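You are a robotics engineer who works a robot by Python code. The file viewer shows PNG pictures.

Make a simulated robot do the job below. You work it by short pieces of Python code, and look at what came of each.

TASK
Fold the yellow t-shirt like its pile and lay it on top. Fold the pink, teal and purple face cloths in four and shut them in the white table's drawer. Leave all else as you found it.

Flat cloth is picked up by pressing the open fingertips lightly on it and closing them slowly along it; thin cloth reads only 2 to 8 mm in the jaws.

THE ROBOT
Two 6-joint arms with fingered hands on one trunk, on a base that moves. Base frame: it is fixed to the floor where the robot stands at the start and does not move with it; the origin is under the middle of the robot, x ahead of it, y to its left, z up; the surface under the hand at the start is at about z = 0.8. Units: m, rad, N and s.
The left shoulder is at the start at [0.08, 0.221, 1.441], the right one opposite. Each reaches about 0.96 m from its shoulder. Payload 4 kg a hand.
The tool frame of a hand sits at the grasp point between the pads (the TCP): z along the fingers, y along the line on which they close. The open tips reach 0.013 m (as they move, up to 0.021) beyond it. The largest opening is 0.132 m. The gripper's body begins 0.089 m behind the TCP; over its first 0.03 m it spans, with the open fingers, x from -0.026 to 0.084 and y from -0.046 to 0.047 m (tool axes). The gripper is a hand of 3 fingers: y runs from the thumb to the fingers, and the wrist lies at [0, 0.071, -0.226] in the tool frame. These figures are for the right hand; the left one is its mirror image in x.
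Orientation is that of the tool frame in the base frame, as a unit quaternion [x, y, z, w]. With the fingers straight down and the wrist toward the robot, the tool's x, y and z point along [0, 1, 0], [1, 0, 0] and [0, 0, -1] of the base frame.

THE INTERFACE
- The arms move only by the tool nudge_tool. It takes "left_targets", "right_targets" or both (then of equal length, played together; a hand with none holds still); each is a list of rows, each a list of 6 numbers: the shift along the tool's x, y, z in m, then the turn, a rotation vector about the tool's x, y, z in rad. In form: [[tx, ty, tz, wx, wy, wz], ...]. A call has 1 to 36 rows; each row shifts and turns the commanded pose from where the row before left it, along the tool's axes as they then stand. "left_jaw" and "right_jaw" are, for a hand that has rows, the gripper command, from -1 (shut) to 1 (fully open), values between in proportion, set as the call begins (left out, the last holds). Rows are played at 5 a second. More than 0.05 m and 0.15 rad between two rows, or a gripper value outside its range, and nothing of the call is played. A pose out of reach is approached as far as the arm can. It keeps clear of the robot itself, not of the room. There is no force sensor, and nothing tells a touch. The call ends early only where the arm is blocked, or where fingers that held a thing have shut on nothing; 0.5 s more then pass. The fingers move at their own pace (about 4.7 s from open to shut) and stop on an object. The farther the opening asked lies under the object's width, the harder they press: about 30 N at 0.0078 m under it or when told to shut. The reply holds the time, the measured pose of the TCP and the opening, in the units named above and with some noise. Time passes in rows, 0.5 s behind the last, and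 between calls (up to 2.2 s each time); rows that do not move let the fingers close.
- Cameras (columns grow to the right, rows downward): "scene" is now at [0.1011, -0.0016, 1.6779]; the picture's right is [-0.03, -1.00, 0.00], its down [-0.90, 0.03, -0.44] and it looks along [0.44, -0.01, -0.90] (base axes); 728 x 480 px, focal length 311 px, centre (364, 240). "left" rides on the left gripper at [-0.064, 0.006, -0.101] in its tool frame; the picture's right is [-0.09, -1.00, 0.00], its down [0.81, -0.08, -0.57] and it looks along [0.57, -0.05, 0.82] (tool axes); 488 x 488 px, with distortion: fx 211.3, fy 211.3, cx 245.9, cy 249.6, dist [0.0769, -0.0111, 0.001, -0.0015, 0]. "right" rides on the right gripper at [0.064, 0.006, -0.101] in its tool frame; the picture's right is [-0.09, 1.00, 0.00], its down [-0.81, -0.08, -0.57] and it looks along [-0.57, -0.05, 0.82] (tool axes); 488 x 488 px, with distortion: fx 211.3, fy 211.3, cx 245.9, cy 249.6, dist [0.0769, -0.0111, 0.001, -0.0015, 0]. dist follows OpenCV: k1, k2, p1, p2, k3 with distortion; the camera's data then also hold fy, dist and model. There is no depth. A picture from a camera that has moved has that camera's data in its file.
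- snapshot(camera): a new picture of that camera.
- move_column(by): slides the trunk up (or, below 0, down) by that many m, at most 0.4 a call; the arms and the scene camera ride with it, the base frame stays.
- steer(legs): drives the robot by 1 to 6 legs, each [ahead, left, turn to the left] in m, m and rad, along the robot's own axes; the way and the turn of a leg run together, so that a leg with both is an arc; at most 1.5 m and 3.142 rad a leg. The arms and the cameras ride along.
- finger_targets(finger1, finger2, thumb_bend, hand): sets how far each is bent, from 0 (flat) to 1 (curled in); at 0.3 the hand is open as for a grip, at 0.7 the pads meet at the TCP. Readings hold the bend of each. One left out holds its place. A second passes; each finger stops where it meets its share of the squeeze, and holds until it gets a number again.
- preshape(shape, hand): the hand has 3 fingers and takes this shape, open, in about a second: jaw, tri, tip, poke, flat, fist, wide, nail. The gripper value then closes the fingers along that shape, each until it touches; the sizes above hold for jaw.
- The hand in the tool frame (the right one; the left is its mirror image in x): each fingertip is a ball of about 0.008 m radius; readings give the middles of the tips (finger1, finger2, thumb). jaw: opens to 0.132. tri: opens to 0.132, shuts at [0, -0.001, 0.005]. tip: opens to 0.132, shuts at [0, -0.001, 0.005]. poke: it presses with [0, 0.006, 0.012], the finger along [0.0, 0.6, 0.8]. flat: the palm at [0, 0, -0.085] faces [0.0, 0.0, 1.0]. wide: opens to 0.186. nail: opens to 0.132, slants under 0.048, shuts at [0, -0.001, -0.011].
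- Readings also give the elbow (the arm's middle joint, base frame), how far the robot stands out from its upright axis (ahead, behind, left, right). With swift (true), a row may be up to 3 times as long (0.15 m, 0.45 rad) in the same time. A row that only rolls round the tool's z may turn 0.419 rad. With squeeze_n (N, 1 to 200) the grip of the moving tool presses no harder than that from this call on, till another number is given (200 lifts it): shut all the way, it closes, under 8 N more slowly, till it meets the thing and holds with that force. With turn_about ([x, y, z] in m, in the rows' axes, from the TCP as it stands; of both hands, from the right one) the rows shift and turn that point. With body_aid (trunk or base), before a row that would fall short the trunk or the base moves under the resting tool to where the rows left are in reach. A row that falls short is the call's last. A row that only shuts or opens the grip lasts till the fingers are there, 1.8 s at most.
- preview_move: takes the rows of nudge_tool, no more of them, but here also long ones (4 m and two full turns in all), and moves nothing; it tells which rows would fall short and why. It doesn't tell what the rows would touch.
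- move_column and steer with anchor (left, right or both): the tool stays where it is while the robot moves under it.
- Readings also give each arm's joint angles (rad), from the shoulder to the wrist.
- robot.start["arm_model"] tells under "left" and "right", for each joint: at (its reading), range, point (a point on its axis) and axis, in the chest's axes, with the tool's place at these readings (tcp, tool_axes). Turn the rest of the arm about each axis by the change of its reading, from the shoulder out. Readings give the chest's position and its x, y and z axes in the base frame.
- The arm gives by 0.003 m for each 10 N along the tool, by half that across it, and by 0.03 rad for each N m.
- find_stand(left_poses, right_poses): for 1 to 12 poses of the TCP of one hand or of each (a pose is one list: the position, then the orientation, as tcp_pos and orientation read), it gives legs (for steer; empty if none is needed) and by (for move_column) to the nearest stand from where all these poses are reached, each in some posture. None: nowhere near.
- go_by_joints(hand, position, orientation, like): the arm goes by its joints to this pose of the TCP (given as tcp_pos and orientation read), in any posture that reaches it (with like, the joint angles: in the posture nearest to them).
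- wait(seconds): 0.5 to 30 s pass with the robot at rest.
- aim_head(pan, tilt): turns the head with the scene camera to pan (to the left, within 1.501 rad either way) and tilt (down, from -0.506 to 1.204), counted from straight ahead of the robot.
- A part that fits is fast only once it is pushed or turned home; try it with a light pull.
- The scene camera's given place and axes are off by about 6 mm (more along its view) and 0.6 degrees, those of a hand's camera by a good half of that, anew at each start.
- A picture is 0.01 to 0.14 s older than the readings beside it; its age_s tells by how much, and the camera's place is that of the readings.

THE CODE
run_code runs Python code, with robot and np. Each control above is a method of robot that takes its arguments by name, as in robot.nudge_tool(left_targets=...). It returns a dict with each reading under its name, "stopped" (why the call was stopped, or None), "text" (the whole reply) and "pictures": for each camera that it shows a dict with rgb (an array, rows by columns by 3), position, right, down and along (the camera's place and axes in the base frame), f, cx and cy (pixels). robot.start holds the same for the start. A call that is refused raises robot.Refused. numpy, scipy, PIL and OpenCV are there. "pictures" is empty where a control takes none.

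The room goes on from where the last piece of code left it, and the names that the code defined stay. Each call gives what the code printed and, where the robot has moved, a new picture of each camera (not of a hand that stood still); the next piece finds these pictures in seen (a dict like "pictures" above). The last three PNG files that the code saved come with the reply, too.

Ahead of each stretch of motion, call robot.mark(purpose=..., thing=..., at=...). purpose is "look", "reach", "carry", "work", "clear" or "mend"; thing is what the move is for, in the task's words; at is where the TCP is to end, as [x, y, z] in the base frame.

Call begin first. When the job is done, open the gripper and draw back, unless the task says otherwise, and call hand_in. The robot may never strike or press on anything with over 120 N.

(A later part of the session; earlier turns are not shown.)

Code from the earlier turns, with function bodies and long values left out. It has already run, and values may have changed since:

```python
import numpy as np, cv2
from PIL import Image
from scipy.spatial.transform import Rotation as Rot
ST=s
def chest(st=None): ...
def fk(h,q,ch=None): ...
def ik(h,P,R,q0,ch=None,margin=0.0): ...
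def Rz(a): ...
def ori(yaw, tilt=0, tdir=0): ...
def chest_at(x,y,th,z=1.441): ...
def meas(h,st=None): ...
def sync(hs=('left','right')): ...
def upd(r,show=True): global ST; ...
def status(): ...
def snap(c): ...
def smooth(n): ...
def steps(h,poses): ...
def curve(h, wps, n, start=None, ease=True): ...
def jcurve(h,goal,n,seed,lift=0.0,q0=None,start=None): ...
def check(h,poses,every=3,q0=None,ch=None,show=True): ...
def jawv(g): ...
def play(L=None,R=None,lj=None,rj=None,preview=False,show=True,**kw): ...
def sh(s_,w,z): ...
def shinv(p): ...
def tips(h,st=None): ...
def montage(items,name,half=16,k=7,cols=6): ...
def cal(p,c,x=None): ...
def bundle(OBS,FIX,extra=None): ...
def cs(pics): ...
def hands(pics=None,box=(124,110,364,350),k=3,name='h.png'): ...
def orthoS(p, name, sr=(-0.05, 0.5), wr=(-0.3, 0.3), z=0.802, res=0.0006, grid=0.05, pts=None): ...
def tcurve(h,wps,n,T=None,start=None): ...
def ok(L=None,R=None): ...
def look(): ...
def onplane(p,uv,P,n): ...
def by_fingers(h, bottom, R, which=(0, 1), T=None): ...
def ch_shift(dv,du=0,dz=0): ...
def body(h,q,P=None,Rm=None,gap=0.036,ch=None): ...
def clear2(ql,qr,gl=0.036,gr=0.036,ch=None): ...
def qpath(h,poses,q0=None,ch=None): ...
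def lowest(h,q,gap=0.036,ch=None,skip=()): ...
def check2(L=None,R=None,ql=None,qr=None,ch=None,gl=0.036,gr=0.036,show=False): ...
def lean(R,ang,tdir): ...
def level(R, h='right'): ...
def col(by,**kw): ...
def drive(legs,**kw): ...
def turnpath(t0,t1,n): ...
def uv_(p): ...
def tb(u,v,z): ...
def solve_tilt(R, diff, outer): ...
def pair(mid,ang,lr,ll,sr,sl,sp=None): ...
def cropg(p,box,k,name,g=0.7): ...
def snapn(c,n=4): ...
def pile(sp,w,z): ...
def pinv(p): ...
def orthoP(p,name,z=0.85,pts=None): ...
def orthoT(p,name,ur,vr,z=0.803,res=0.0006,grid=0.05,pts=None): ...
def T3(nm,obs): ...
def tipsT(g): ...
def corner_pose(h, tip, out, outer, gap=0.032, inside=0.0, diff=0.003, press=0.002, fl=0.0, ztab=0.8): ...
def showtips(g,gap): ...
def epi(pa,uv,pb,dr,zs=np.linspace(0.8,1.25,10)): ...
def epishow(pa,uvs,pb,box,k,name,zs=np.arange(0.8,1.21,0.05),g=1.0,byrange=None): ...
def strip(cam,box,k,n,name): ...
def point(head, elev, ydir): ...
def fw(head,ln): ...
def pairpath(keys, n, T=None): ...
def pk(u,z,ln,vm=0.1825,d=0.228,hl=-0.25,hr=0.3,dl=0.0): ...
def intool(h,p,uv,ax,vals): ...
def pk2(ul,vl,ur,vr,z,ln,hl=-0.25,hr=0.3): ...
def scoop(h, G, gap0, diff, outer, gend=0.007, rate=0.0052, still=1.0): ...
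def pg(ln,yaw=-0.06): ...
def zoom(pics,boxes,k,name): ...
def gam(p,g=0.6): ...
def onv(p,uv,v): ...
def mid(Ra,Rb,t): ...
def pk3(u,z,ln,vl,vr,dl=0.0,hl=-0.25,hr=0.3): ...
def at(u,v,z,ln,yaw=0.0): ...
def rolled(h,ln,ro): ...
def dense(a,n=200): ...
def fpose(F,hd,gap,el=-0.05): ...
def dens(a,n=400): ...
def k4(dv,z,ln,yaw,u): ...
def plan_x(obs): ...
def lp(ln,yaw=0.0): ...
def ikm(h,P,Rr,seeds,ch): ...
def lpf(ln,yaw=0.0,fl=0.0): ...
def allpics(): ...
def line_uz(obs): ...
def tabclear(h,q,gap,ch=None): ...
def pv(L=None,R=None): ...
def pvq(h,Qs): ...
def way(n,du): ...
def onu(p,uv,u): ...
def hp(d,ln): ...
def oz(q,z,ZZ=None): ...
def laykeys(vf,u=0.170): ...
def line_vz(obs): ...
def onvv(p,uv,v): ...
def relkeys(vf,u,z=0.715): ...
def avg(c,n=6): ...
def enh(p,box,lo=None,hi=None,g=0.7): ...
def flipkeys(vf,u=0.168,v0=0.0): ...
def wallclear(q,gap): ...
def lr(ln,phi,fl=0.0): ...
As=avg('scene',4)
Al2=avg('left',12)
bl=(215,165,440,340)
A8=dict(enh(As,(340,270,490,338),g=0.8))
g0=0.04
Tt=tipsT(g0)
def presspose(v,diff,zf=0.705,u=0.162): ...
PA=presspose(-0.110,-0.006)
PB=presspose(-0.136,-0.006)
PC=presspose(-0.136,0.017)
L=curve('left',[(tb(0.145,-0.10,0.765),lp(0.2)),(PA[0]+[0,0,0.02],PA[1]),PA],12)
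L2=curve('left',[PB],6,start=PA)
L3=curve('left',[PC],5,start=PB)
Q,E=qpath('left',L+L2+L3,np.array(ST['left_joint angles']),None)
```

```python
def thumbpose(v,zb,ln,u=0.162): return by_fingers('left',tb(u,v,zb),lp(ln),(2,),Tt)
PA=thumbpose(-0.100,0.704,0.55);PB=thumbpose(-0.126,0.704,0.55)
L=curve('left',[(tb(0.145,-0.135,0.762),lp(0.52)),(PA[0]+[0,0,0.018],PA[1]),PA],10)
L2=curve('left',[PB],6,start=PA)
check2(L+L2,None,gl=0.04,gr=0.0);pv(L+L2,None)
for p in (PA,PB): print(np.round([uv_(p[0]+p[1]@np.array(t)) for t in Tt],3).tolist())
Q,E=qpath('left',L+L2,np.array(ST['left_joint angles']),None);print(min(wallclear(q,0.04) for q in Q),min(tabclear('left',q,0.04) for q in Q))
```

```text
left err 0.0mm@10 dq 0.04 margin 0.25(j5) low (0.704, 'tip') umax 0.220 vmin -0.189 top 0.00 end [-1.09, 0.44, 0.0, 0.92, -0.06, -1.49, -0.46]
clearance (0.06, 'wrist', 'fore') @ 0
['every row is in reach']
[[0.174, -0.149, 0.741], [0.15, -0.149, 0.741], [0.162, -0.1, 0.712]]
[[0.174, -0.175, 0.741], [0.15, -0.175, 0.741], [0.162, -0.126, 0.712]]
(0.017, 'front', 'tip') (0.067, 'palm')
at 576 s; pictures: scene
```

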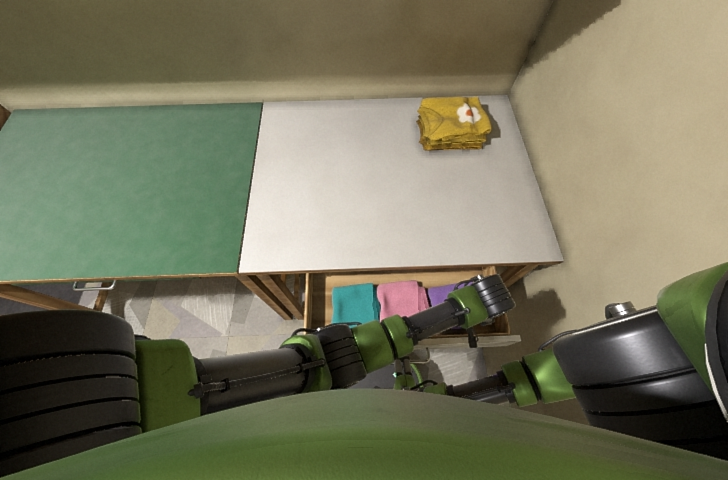

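```python
status()
P=look()
ps=avg('scene',6); pl=avg('left',4)
Image.fromarray(np.clip(ps['rgb'],0,255).astype(np.uint8)).resize((1456,960),Image.BICUBIC).save('s.png')
Image.fromarray(np.clip(pl['rgb'],0,255).astype(np.uint8)).resize((976,976),Image.BICUBIC).save('l.png')
q=dict(ps);q['rgb']=np.clip(ps['rgb'],0,255).astype(np.uint8)
orthoT(q,'o.png',(0.03,0.32),(-0.30,0.34),z=0.705,res=0.0005)
print(len(L),len(L2)); print([np.round(uv_(x[0]),3) for x in L]); print([np.round(uv_(x[0]),3) for x in L2])
```

```text
left p [ 0.1191 -0.1409  0.775 ] dp(mm) [0. 0. 0.] drot [0. 0. 0.] gap 0.0364 q [-1.22, 0.39, 0.0, 1.14, -0.09, -1.77, -0.35]
right p [0.0135 0.0478 0.7054] dp(mm) [ 1.9 -0.3 -3. ] drot [ 0.002 -0.006 -0.005] gap 0.0 q [-1.8, -0.62, 0.0, 1.83, -0.13, -1.25, 1.85]
t 576.1 base [-0.167, 0.1377, 0.079] chest z 1.3927
10 6
[array([ 0.109, -0.15 ,  0.775]), array([ 0.116, -0.148,  0.773]), array([ 0.126, -0.144,  0.77 ]), array([ 0.136, -0.14 ,  0.766]), array([ 0.145, -0.135,  0.762]), array([ 0.155, -0.128,  0.757]), array([ 0.162, -0.123,  0.75 ]), array([ 0.162, -0.123,  0.741]), array([ 0.162, -0.123,  0.733]), array([ 0.162, -0.123,  0.731])]
[array([ 0.162, -0.125,  0.731]), array([ 0.162, -0.13 ,  0.731]), array([ 0.162, -0.136,  0.731]), array([ 0.162, -0.141,  0.731]), array([ 0.162, -0.147,  0.731]), array([ 0.162, -0.149,  0.731])]
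at 576 s; pictures: s.png, l.png, o.png
```

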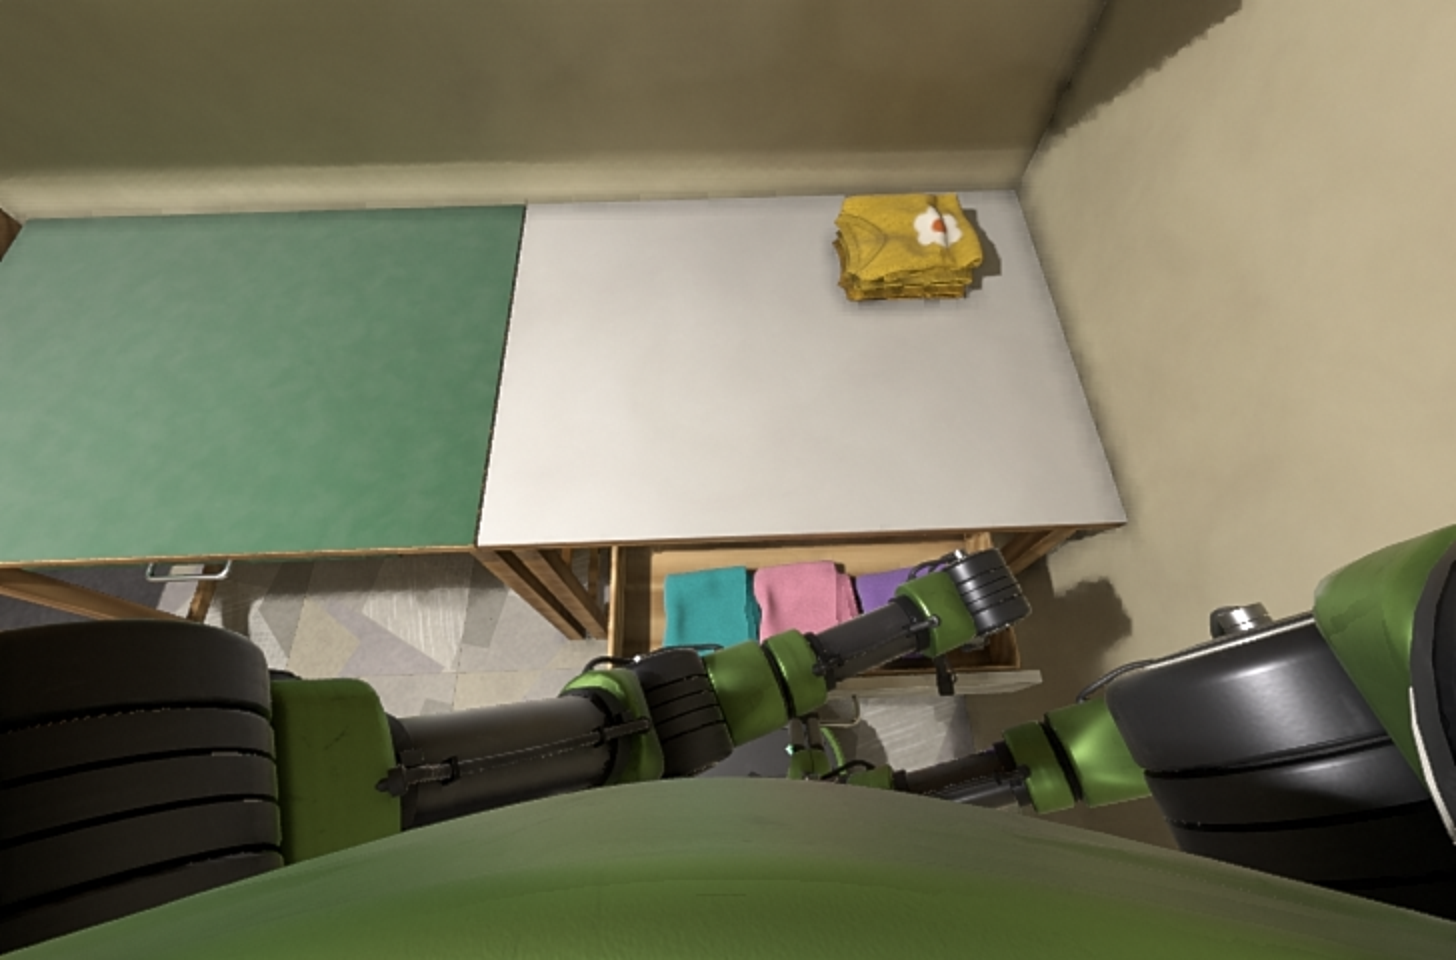

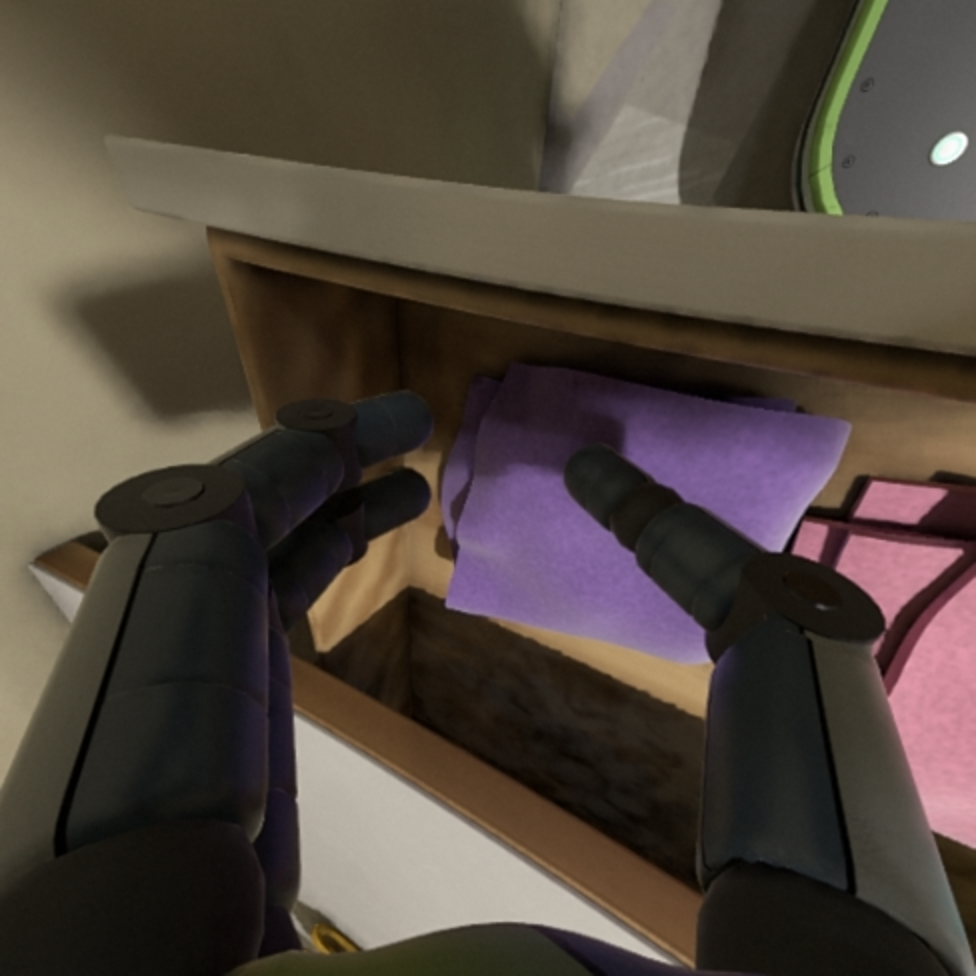

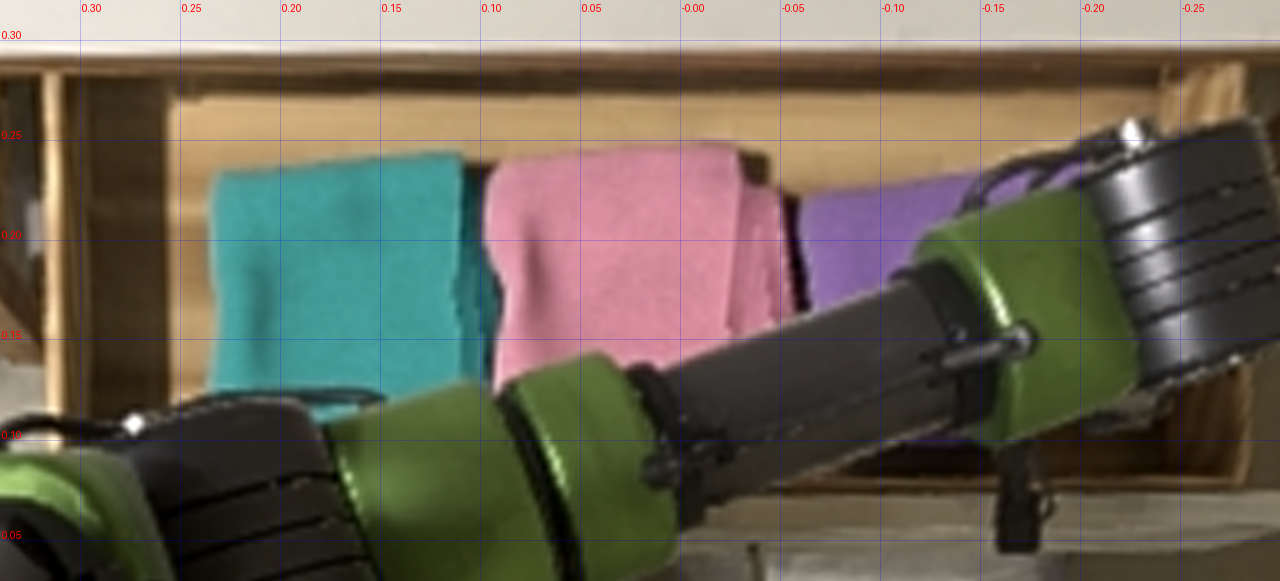

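```python
pl=avg('left',10)
a=pl['rgb'][165:345,205:440]
a=np.clip((a/255)**0.6*255,0,255).astype(np.uint8)
Image.fromarray(cv2.resize(a,None,fx=6,fy=6,interpolation=cv2.INTER_CUBIC)).save('l.png')
q=dict(pl);q['rgb']=np.clip((pl['rgb']/255)**0.6*255,0,255).astype(np.uint8)
orthoT(q,'o.png',(0.06,0.28),(-0.27,0.02),z=0.705,res=0.00025,grid=0.02)
```

```text
at 576 s; pictures: l.png, o.png
```

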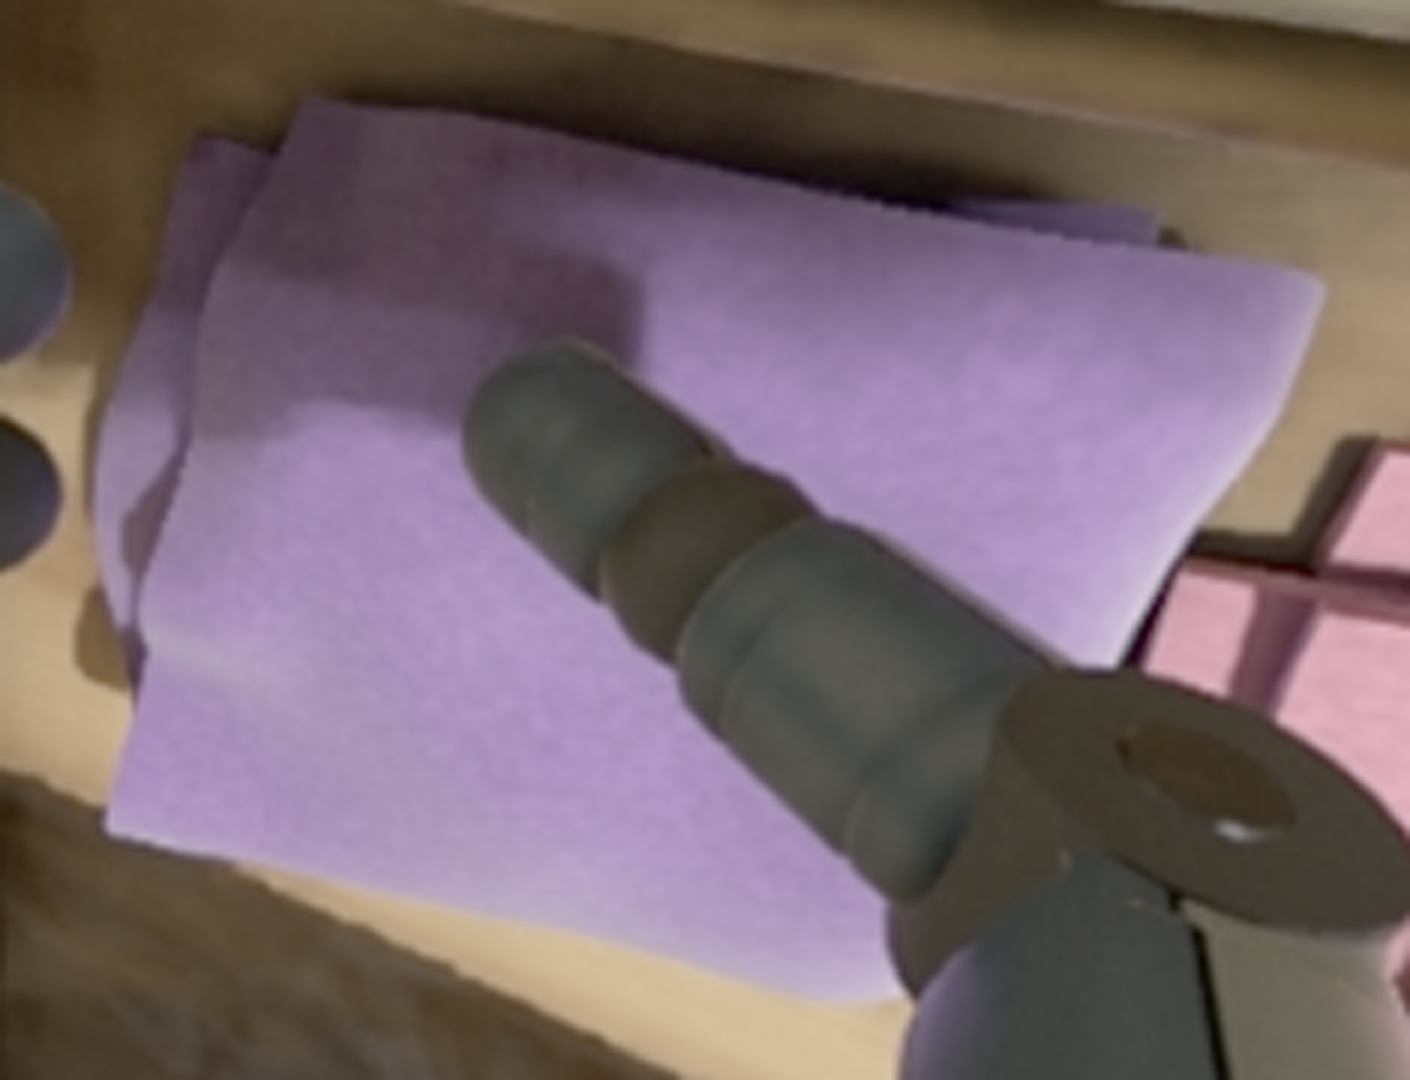

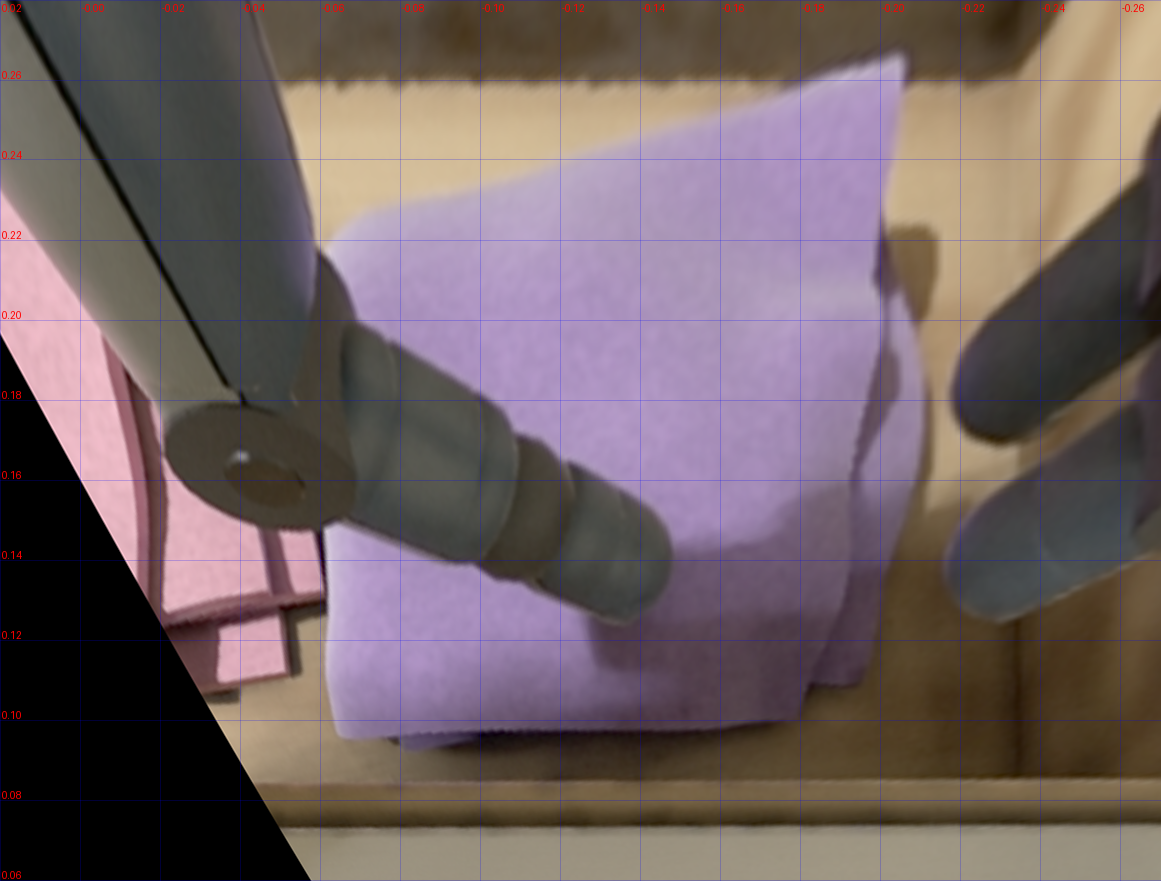

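```python
robot.mark(purpose='mend',thing='purple face cloth',at=[float(x) for x in L2[-1][0]])
r=play(L=L+L2,lj=0.04)
pl=avg('left',6)
q=dict(pl);q['rgb']=np.clip((pl['rgb']/255)**0.6*255,0,255).astype(np.uint8)
Image.fromarray(q['rgb']).resize((976,976),Image.BICUBIC).save('l.png')
orthoT(q,'o.png',(0.06,0.28),(-0.27,0.02),z=0.70,res=0.00025,grid=0.02)
print([np.round(uv_(t),3) for t in tips('left')])
```

```text
left p [ 0.1747 -0.1338  0.7314] dp(mm) [0.9 0.9 0.8] drot [ 0.003  0.003 -0.001] gap 0.0403 q [-1.1, 0.43, 0.0, 0.94, -0.07, -1.5, -0.46]
right p [0.0135 0.0478 0.7053] dp(mm) [ 1.9 -0.3 -3.1] drot [ 0.002 -0.006 -0.005] gap 0.0 q [-1.8, -0.62, 0.0, 1.83, -0.13, -1.25, 1.85]
t 579.6 base [-0.167, 0.1378, 0.079] chest z 1.3927
[array([ 0.151, -0.175,  0.742]), array([ 0.176, -0.174,  0.742]), array([ 0.163, -0.125,  0.713])]
at 580 s; pictures: scene, left, l.png, o.png
```

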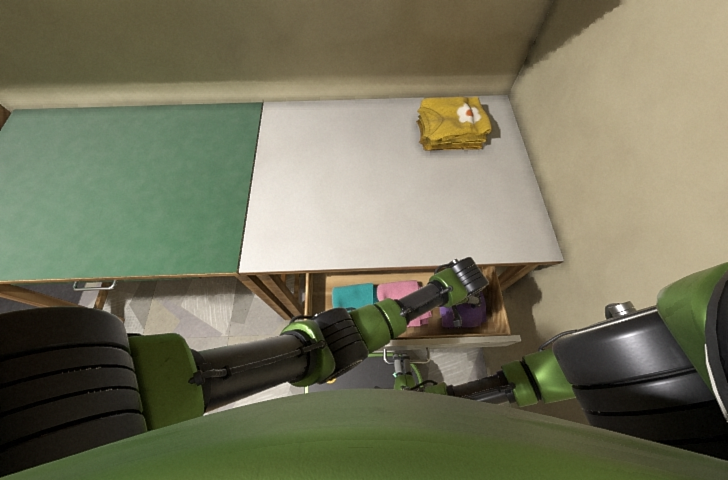

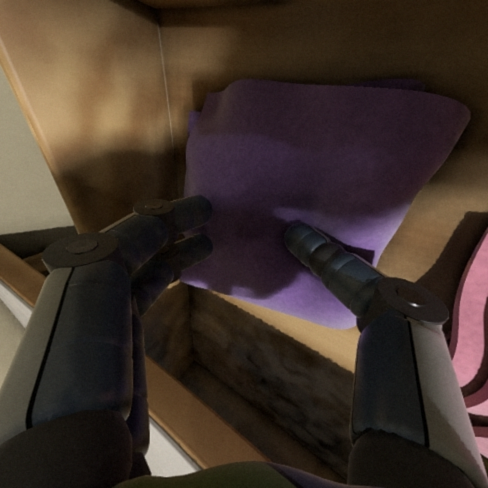

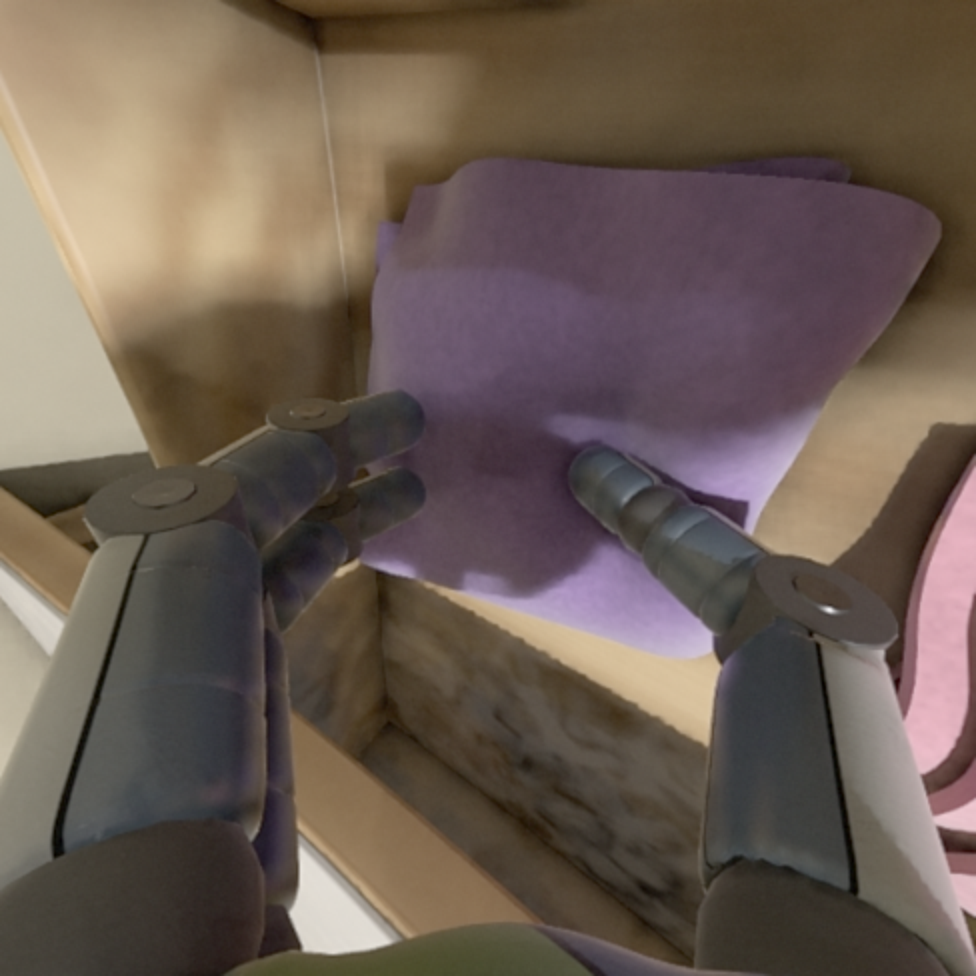

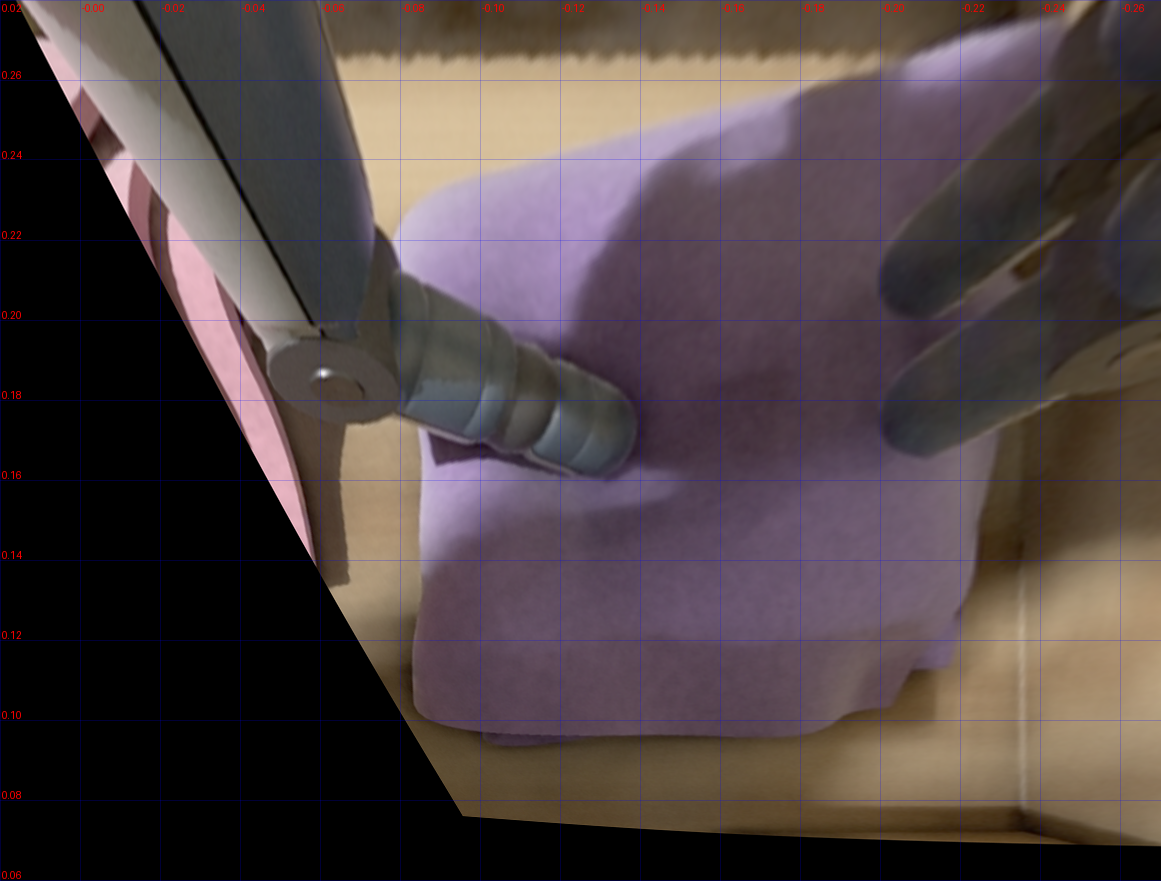

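```python
G=corner_pose('left',(0.162,-0.086),np.pi/2,'thumb',gap=0.04,inside=-0.011,diff=0.016,press=0.001,ztab=0.688)
print(uv_(G[0]), Rot.from_matrix(lp(0).T@G[1]).as_rotvec(), Rot.from_matrix(lp(0).T@lp(0.3)).as_rotvec())
Tt=tipsT(0.04)
print([np.round(uv_(G[0]+G[1]@np.array(t)),3) for t in Tt])
up1=thumbpose(-0.118,0.726,0.5)
up2=(G[0]+np.array([0,0,0.036]),G[1])
L=curve('left',[up1,up2,(G[0]+np.array([0,0,0.015]),G[1]),G],12)
for x in L: print(np.round(uv_(x[0]+x[1]@np.array(Tt[2])),3),np.round(uv_(x[0]+x[1]@np.array(Tt[0])),3))
S=scoop('left',G,0.04,0.016,'thumb',gend=0.012)
for x in S: print('S',np.round(uv_(x[0]),3),np.round(Rot.from_matrix(lp(0).T@x[1]).as_rotvec(),2))
check2(L=L+S,gl=0.04,gr=0.0)
pv(L=L+S)
```

```text
[ 0.162 -0.101  0.708] [-0.326 -0.     0.   ] [-0.3  0.   0. ]
[array([ 0.174, -0.129,  0.712]), array([ 0.15 , -0.129,  0.712]), array([ 0.162, -0.075,  0.695])]
[ 0.162 -0.126  0.715] [ 0.174 -0.175  0.743]
[ 0.162 -0.124  0.722] [ 0.174 -0.174  0.75 ]
[ 0.162 -0.12   0.732] [ 0.174 -0.171  0.759]
[ 0.162 -0.113  0.734] [ 0.174 -0.164  0.76 ]
[ 0.162 -0.1    0.734] [ 0.174 -0.152  0.757]
[ 0.162 -0.085  0.733] [ 0.174 -0.138  0.754]
[ 0.162 -0.076  0.732] [ 0.174 -0.13   0.75 ]
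[ 0.162 -0.075  0.725] [ 0.174 -0.129  0.743]
[ 0.162 -0.075  0.712] [ 0.174 -0.129  0.729]
[ 0.162 -0.075  0.703] [ 0.174 -0.129  0.72 ]
[ 0.162 -0.075  0.697] [ 0.174 -0.129  0.714]
[ 0.162 -0.075  0.695] [ 0.174 -0.129  0.712]
S [ 0.162 -0.104  0.707] [-0.33 -0.    0.  ]
S [ 0.162 -0.106  0.707] [-0.37 -0.    0.  ]
S [ 0.162 -0.109  0.707] [-0.42 -0.    0.  ]
S [ 0.162 -0.111  0.707] [-0.49 -0.    0.  ]
S [ 0.162 -0.114  0.707] [-0.57 -0.    0.  ]
S [ 0.162 -0.115  0.707] [-0.62 -0.    0.  ]
left err 0.0mm@4 dq 0.07 margin 0.26(j5) low (0.679, 'tip') umax 0.220 vmin -0.183 top 0.00 end [-1.05, 0.32, 0.0, 1.02, -0.04, -1.4, -0.51]
clearance (0.098, 'fore', 'wrist') @ 16
['every row is in reach']
at 580 s; pictures: scene
```

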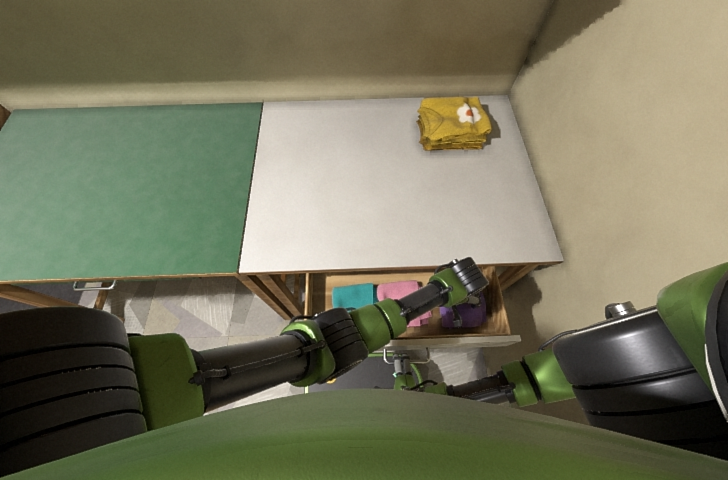

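```python
robot.mark(purpose='mend',thing='purple face cloth',at=[float(x) for x in G[0]])
r=play(L=L,lj=0.04)
pl=avg('left',6)
q=dict(pl);q['rgb']=np.clip((pl['rgb']/255)**0.6*255,0,255).astype(np.uint8)
Image.fromarray(q['rgb']).resize((976,976),Image.BICUBIC).save('l.png')
print([np.round(uv_(t),3) for t in tips('left')])
```

```text
left p [ 0.1704 -0.0879  0.7123] dp(mm) [ 0.6 -0.5  4.2] drot [ 0.     0.001 -0.   ] gap 0.041 q [-1.1, 0.47, 0.0, 0.83, -0.16, -1.64, -0.45]
right p [0.0134 0.0478 0.7053] dp(mm) [ 1.8 -0.3 -3.1] drot [ 0.001 -0.005 -0.004] gap 0.0 q [-1.8, -0.62, 0.0, 1.83, -0.13, -1.24, 1.85]
t 582.5 base [-0.167, 0.1378, 0.079] chest z 1.3929
[array([ 0.151, -0.131,  0.717]), array([ 0.174, -0.131,  0.717]), array([ 0.163, -0.076,  0.701])]
at 583 s; pictures: scene, left, l.png
```

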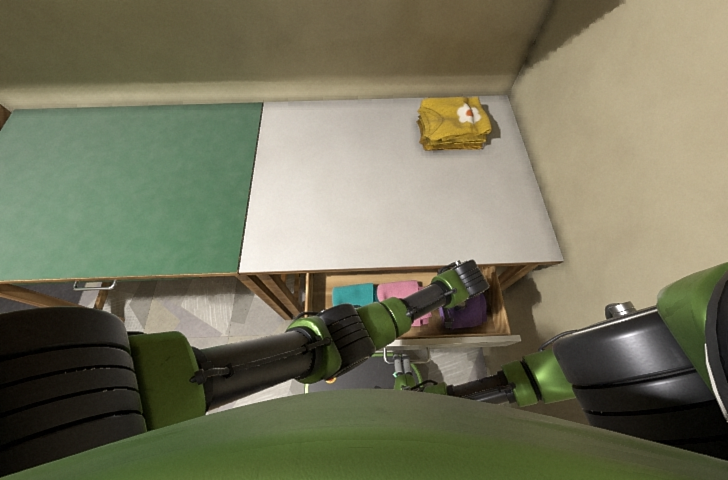

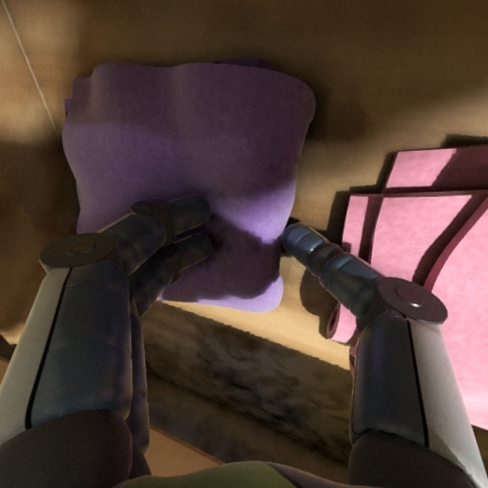

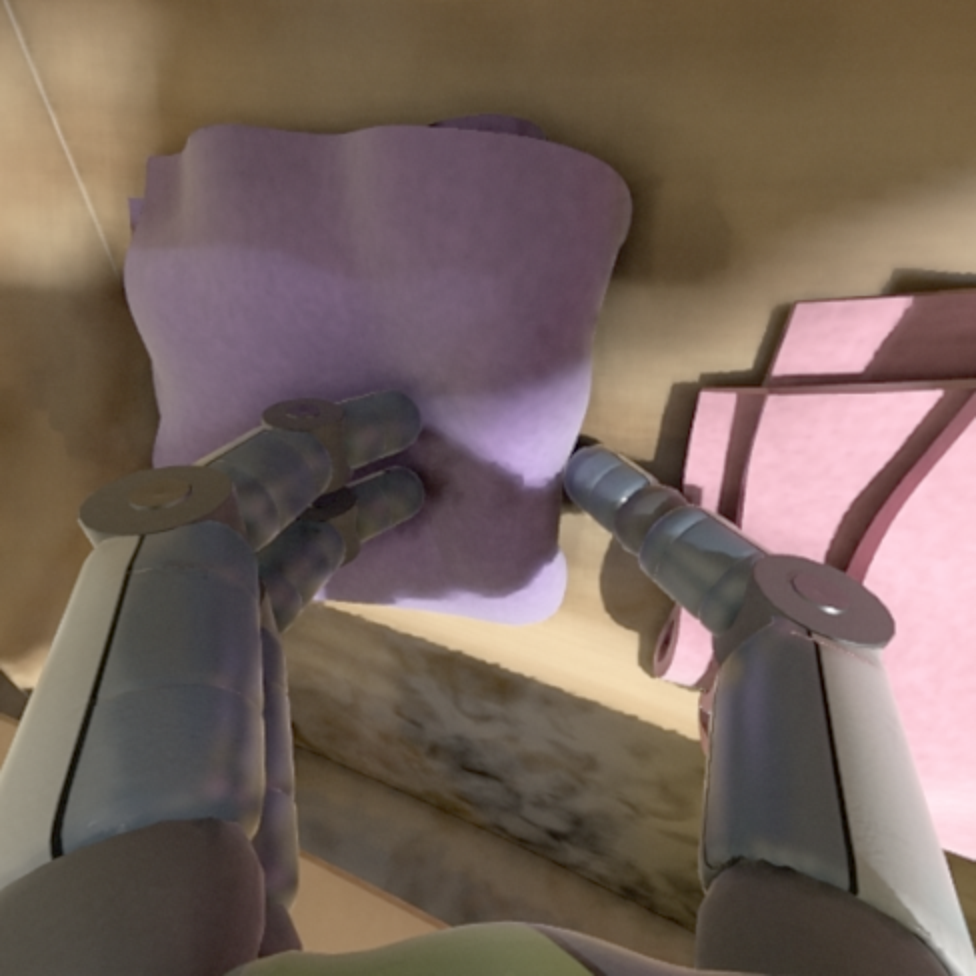

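```python
print([k for k in ST.keys()])
for k in ST:
    if 'left' in k and ('finger' in k or 'bend' in k): print(k,ST[k])
print(r['text'][:1500])
a=pl['rgb'][170:350,180:400]
a=np.clip((a/255)**0.6*255,0,255).astype(np.uint8)
Image.fromarray(cv2.resize(a,None,fx=6,fy=6,interpolation=cv2.INTER_CUBIC)).save('l.png')
```

```text
['stopped', 'text', 'clock', 'left_tcp_pos', 'left_orientation', 'left_finger_gap', 'left_shape', 'left_bend', 'left_fingertips', 'left_joint angles', 'left_elbow', 'right_tcp_pos', 'right_orientation', 'right_finger_gap', 'right_shape', 'right_bend', 'right_fingertips', 'right_joint angles', 'right_elbow', 'trunk travel left (down, up)', 'robot x, y, heading', 'stands out', 'chest position', 'chest axes', 'head pan, tilt', 'pictures', 'arm_model', "left joints allow a turn about the tool's z of", "right joints allow a turn about the tool's z of", 'stopped in leg 1', 'right hand out of reach, approached as far as the arm can']
left_finger_gap 0.041
left_bend [0.57, 0.58, 0.58]
left_fingertips [[-0.0113, 0.0288, 0.005], [0.0119, 0.0294, 0.0052], [0.0, -0.0278, 0.0022]]
clock: 582.5
left_tcp_pos: [0.1704, -0.0879, 0.7123]
left_orientation: [0.986, 0.041, 0.006, 0.162]
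left_finger_gap: 0.041
left_shape: jaw
left_bend: [0.57, 0.58, 0.58]
left_fingertips: [[-0.0113, 0.0288, 0.005], [0.0119, 0.0294, 0.0052], [0.0, -0.0278, 0.0022]]
left_joint angles: [-1.103, 0.473, 0.0, 0.831, -0.162, -1.639, -0.449]
left_elbow: [0.003, 0.191, 1.076]
right_tcp_pos: [0.0134, 0.0478, 0.7053]
right_orientation: [0.622, 0.673, 0.295, 0.272]
right_finger_gap: 0.0
right_shape: jaw
right_bend: [0.73, 0.73, 0.72]
right_fingertips: [[0.0115, 0.0004, 0.0035], [-0.0117, 0.0016, 0.004], [0.0006, 0.0, 0.0009]]
right_joint angles: [-1.803, -0.621, 0.0, 1.834, -0.133, -1.244, 1.848]
right_elbow: [-0.011, -0.253, 1.066]
left joints allow a turn about the tool's z of: [2.269, -3.491]
trunk travel left (down, up): [-0.645, 0.195]
robot x, y, heading: [-0.167, 0.1378, 0.079]
stands out: [0.37, 0.29, 0.32, 0.48]
chest position: [-0.1642, 0.1379, 1.3929]
chest axes: [[0.9968, 0.0798, -0.0009], [-0.0798, 0.9968, 0.0008], [0.0009, -0.0008, 1.0]]
head pan, tilt: [-0.03, 1.115]
at 583 s; pictures: l.png
```

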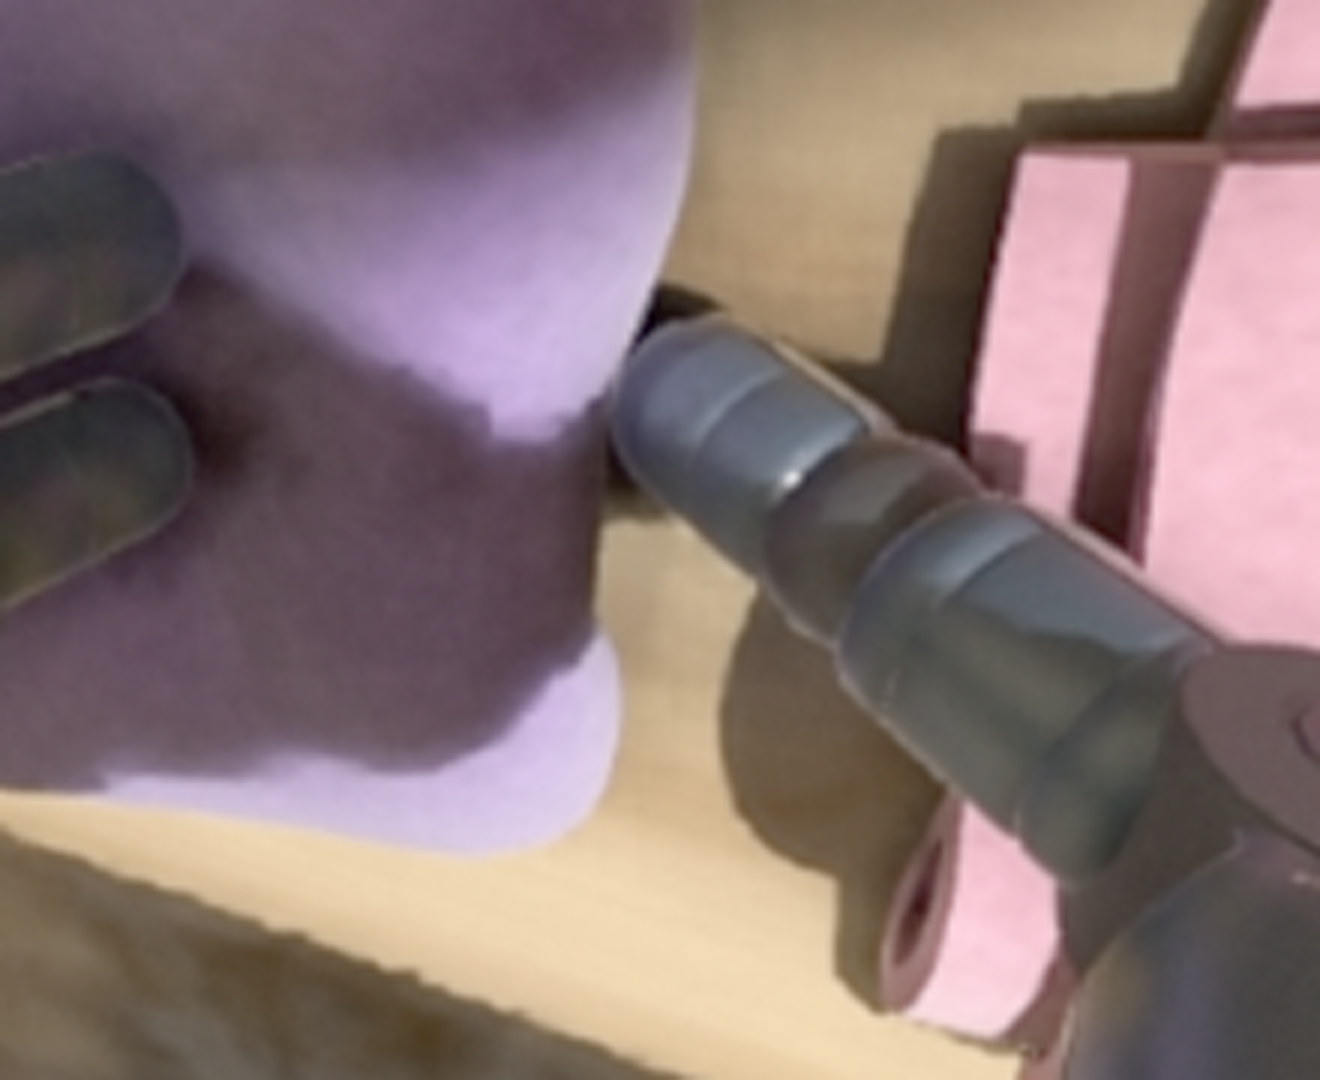

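```python
G=corner_pose('left',(0.162,-0.086),np.pi/2,'thumb',gap=0.04,inside=-0.011,diff=0.016,press=0.001,ztab=0.6915)
S=scoop('left',G,0.04,0.0145,'thumb',gend=0.012,still=0.7)
for x in S: print('S',np.round(uv_(x[0]),3),np.round(Rot.from_matrix(lp(0).T@x[1]).as_rotvec(),2))
robot.mark(purpose='mend',thing='purple face cloth',at=[float(x) for x in S[-1][0]])
r=play(L=S+[S[-1]]*3,lj=0.0)
pl=avg('left',6)
q=dict(pl);q['rgb']=np.clip((pl['rgb']/255)**0.6*255,0,255).astype(np.uint8)
Image.fromarray(q['rgb']).resize((976,976),Image.BICUBIC).save('l.png')
print([np.round(uv_(t),3) for t in tips('left')],ST['left_fingertips'])
```

```text
S [ 0.162 -0.103  0.71 ] [-0.3 -0.  -0. ]
S [ 0.162 -0.105  0.71 ] [-0.34 -0.    0.  ]
S [ 0.162 -0.106  0.71 ] [-0.38  0.    0.  ]
S [ 0.162 -0.108  0.71 ] [-0.44 -0.    0.  ]
S [ 0.162 -0.11   0.71 ] [-0.52 -0.    0.  ]
S [ 0.162 -0.111  0.71 ] [-0.56  0.    0.  ]
left p [ 0.1721 -0.0985  0.7112] dp(mm) [ 1.5 -1.6  1.4] drot [-0.002 -0.001  0.001] gap 0.0148 q [-1.06, 0.33, 0.0, 1.02, -0.07, -1.48, -0.49]
right p [0.0136 0.0477 0.7056] dp(mm) [ 2.  -0.4 -2.8] drot [ 0.002 -0.006 -0.005] gap 0.0 q [-1.8, -0.62, 0.0, 1.84, -0.13, -1.25, 1.85]
t 584.7 base [-0.167, 0.1377, 0.079] chest z 1.3926
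[array([ 0.151, -0.128,  0.714]), array([ 0.175, -0.127,  0.715]), array([ 0.164, -0.104,  0.705])] [[-0.0119, 0.015, 0.0055], [0.0114, 0.0139, 0.0046], [0.0003, -0.0109, 0.0007]]
at 585 s; pictures: scene, left, l.png
```

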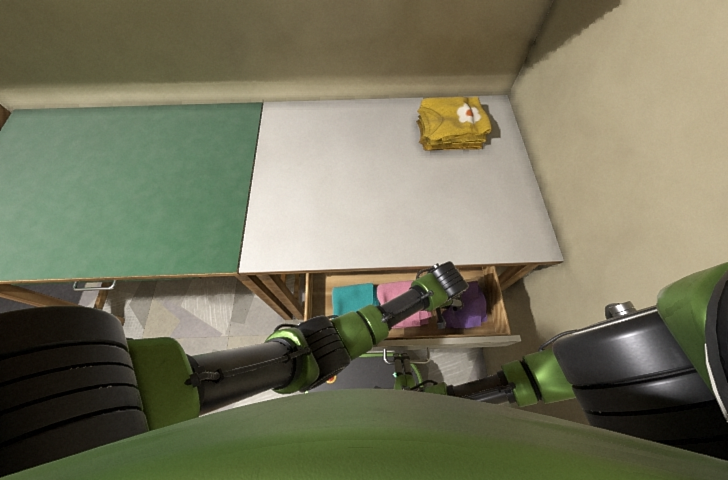

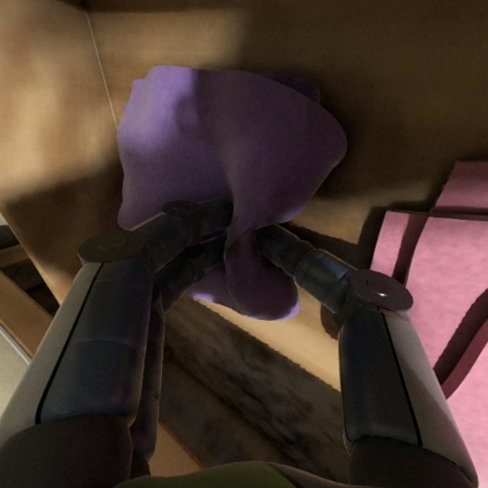

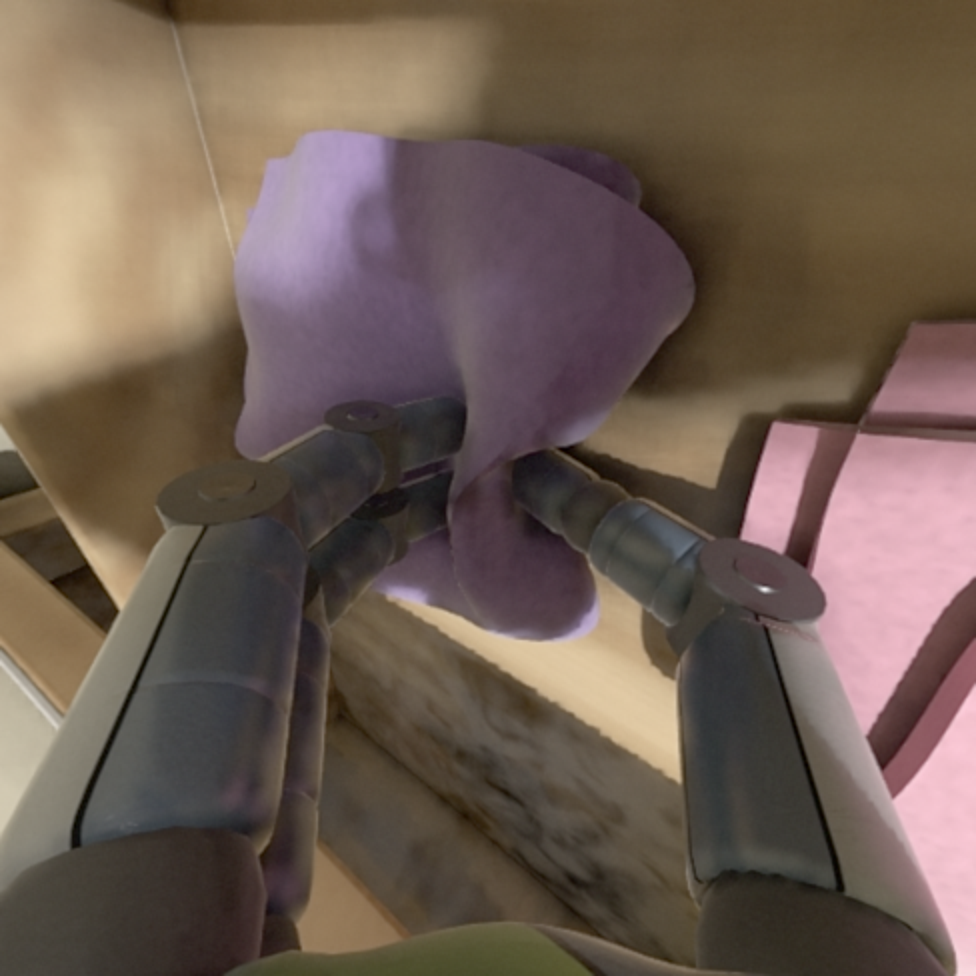

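```python
H=(tb(0.160,-0.075,0.885),lp(0.78))
L=curve('left',[(tb(0.162,-0.112,0.76),lp(0.62)),(tb(0.161,-0.10,0.83),lp(0.72)),H],14)
check2(L=L,gl=0.015,gr=0.0)
pv(L=L)
```

```text
left err 0.0mm@13 dq 0.08 margin 0.18(j5) low (0.692, 'tip') umax 0.220 vmin -0.138 top 0.00 end [-0.96, 0.1, 0.0, 1.79, 0.05, -1.82, -0.59]
clearance (0.099, 'fore', 'wrist') @ 0
['every row is in reach']
at 588 s; pictures: scene
```

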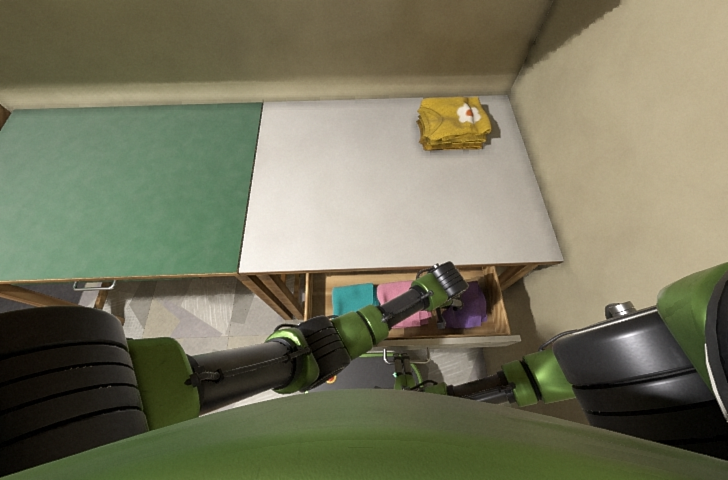

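```python
robot.mark(purpose='mend',thing='purple face cloth',at=[float(x) for x in H[0]])
r=play(L=L)
pl=avg('left',6);pr=avg('right',6);ps=avg('scene',6)
g=lambda p:np.clip((p['rgb']/255)**0.6*255,0,255).astype(np.uint8)
Image.fromarray(g(pl)).resize((976,976),Image.BICUBIC).save('l.png')
Image.fromarray(g(pr)).resize((976,976),Image.BICUBIC).save('r.png')
Image.fromarray(cv2.resize(g(ps)[220:370,300:540],None,fx=5,fy=5,interpolation=cv2.INTER_CUBIC)).save('s.png')
```

```text
left p [ 0.1668 -0.0612  0.8841] dp(mm) [ 1.1  0.3 -0.9] drot [-0.001  0.004  0.002] gap 0.0148 q [-0.96, 0.1, 0.0, 1.79, 0.05, -1.83, -0.59]
right p [0.0136 0.0477 0.7055] dp(mm) [ 2.  -0.4 -2.9] drot [ 0.002 -0.006 -0.005] gap 0.0 q [-1.8, -0.62, 0.0, 1.84, -0.13, -1.25, 1.85]
t 591.1 base [-0.167, 0.1377, 0.079] chest z 1.3926
at 591 s; pictures: scene, left, l.png, r.png, s.png
```

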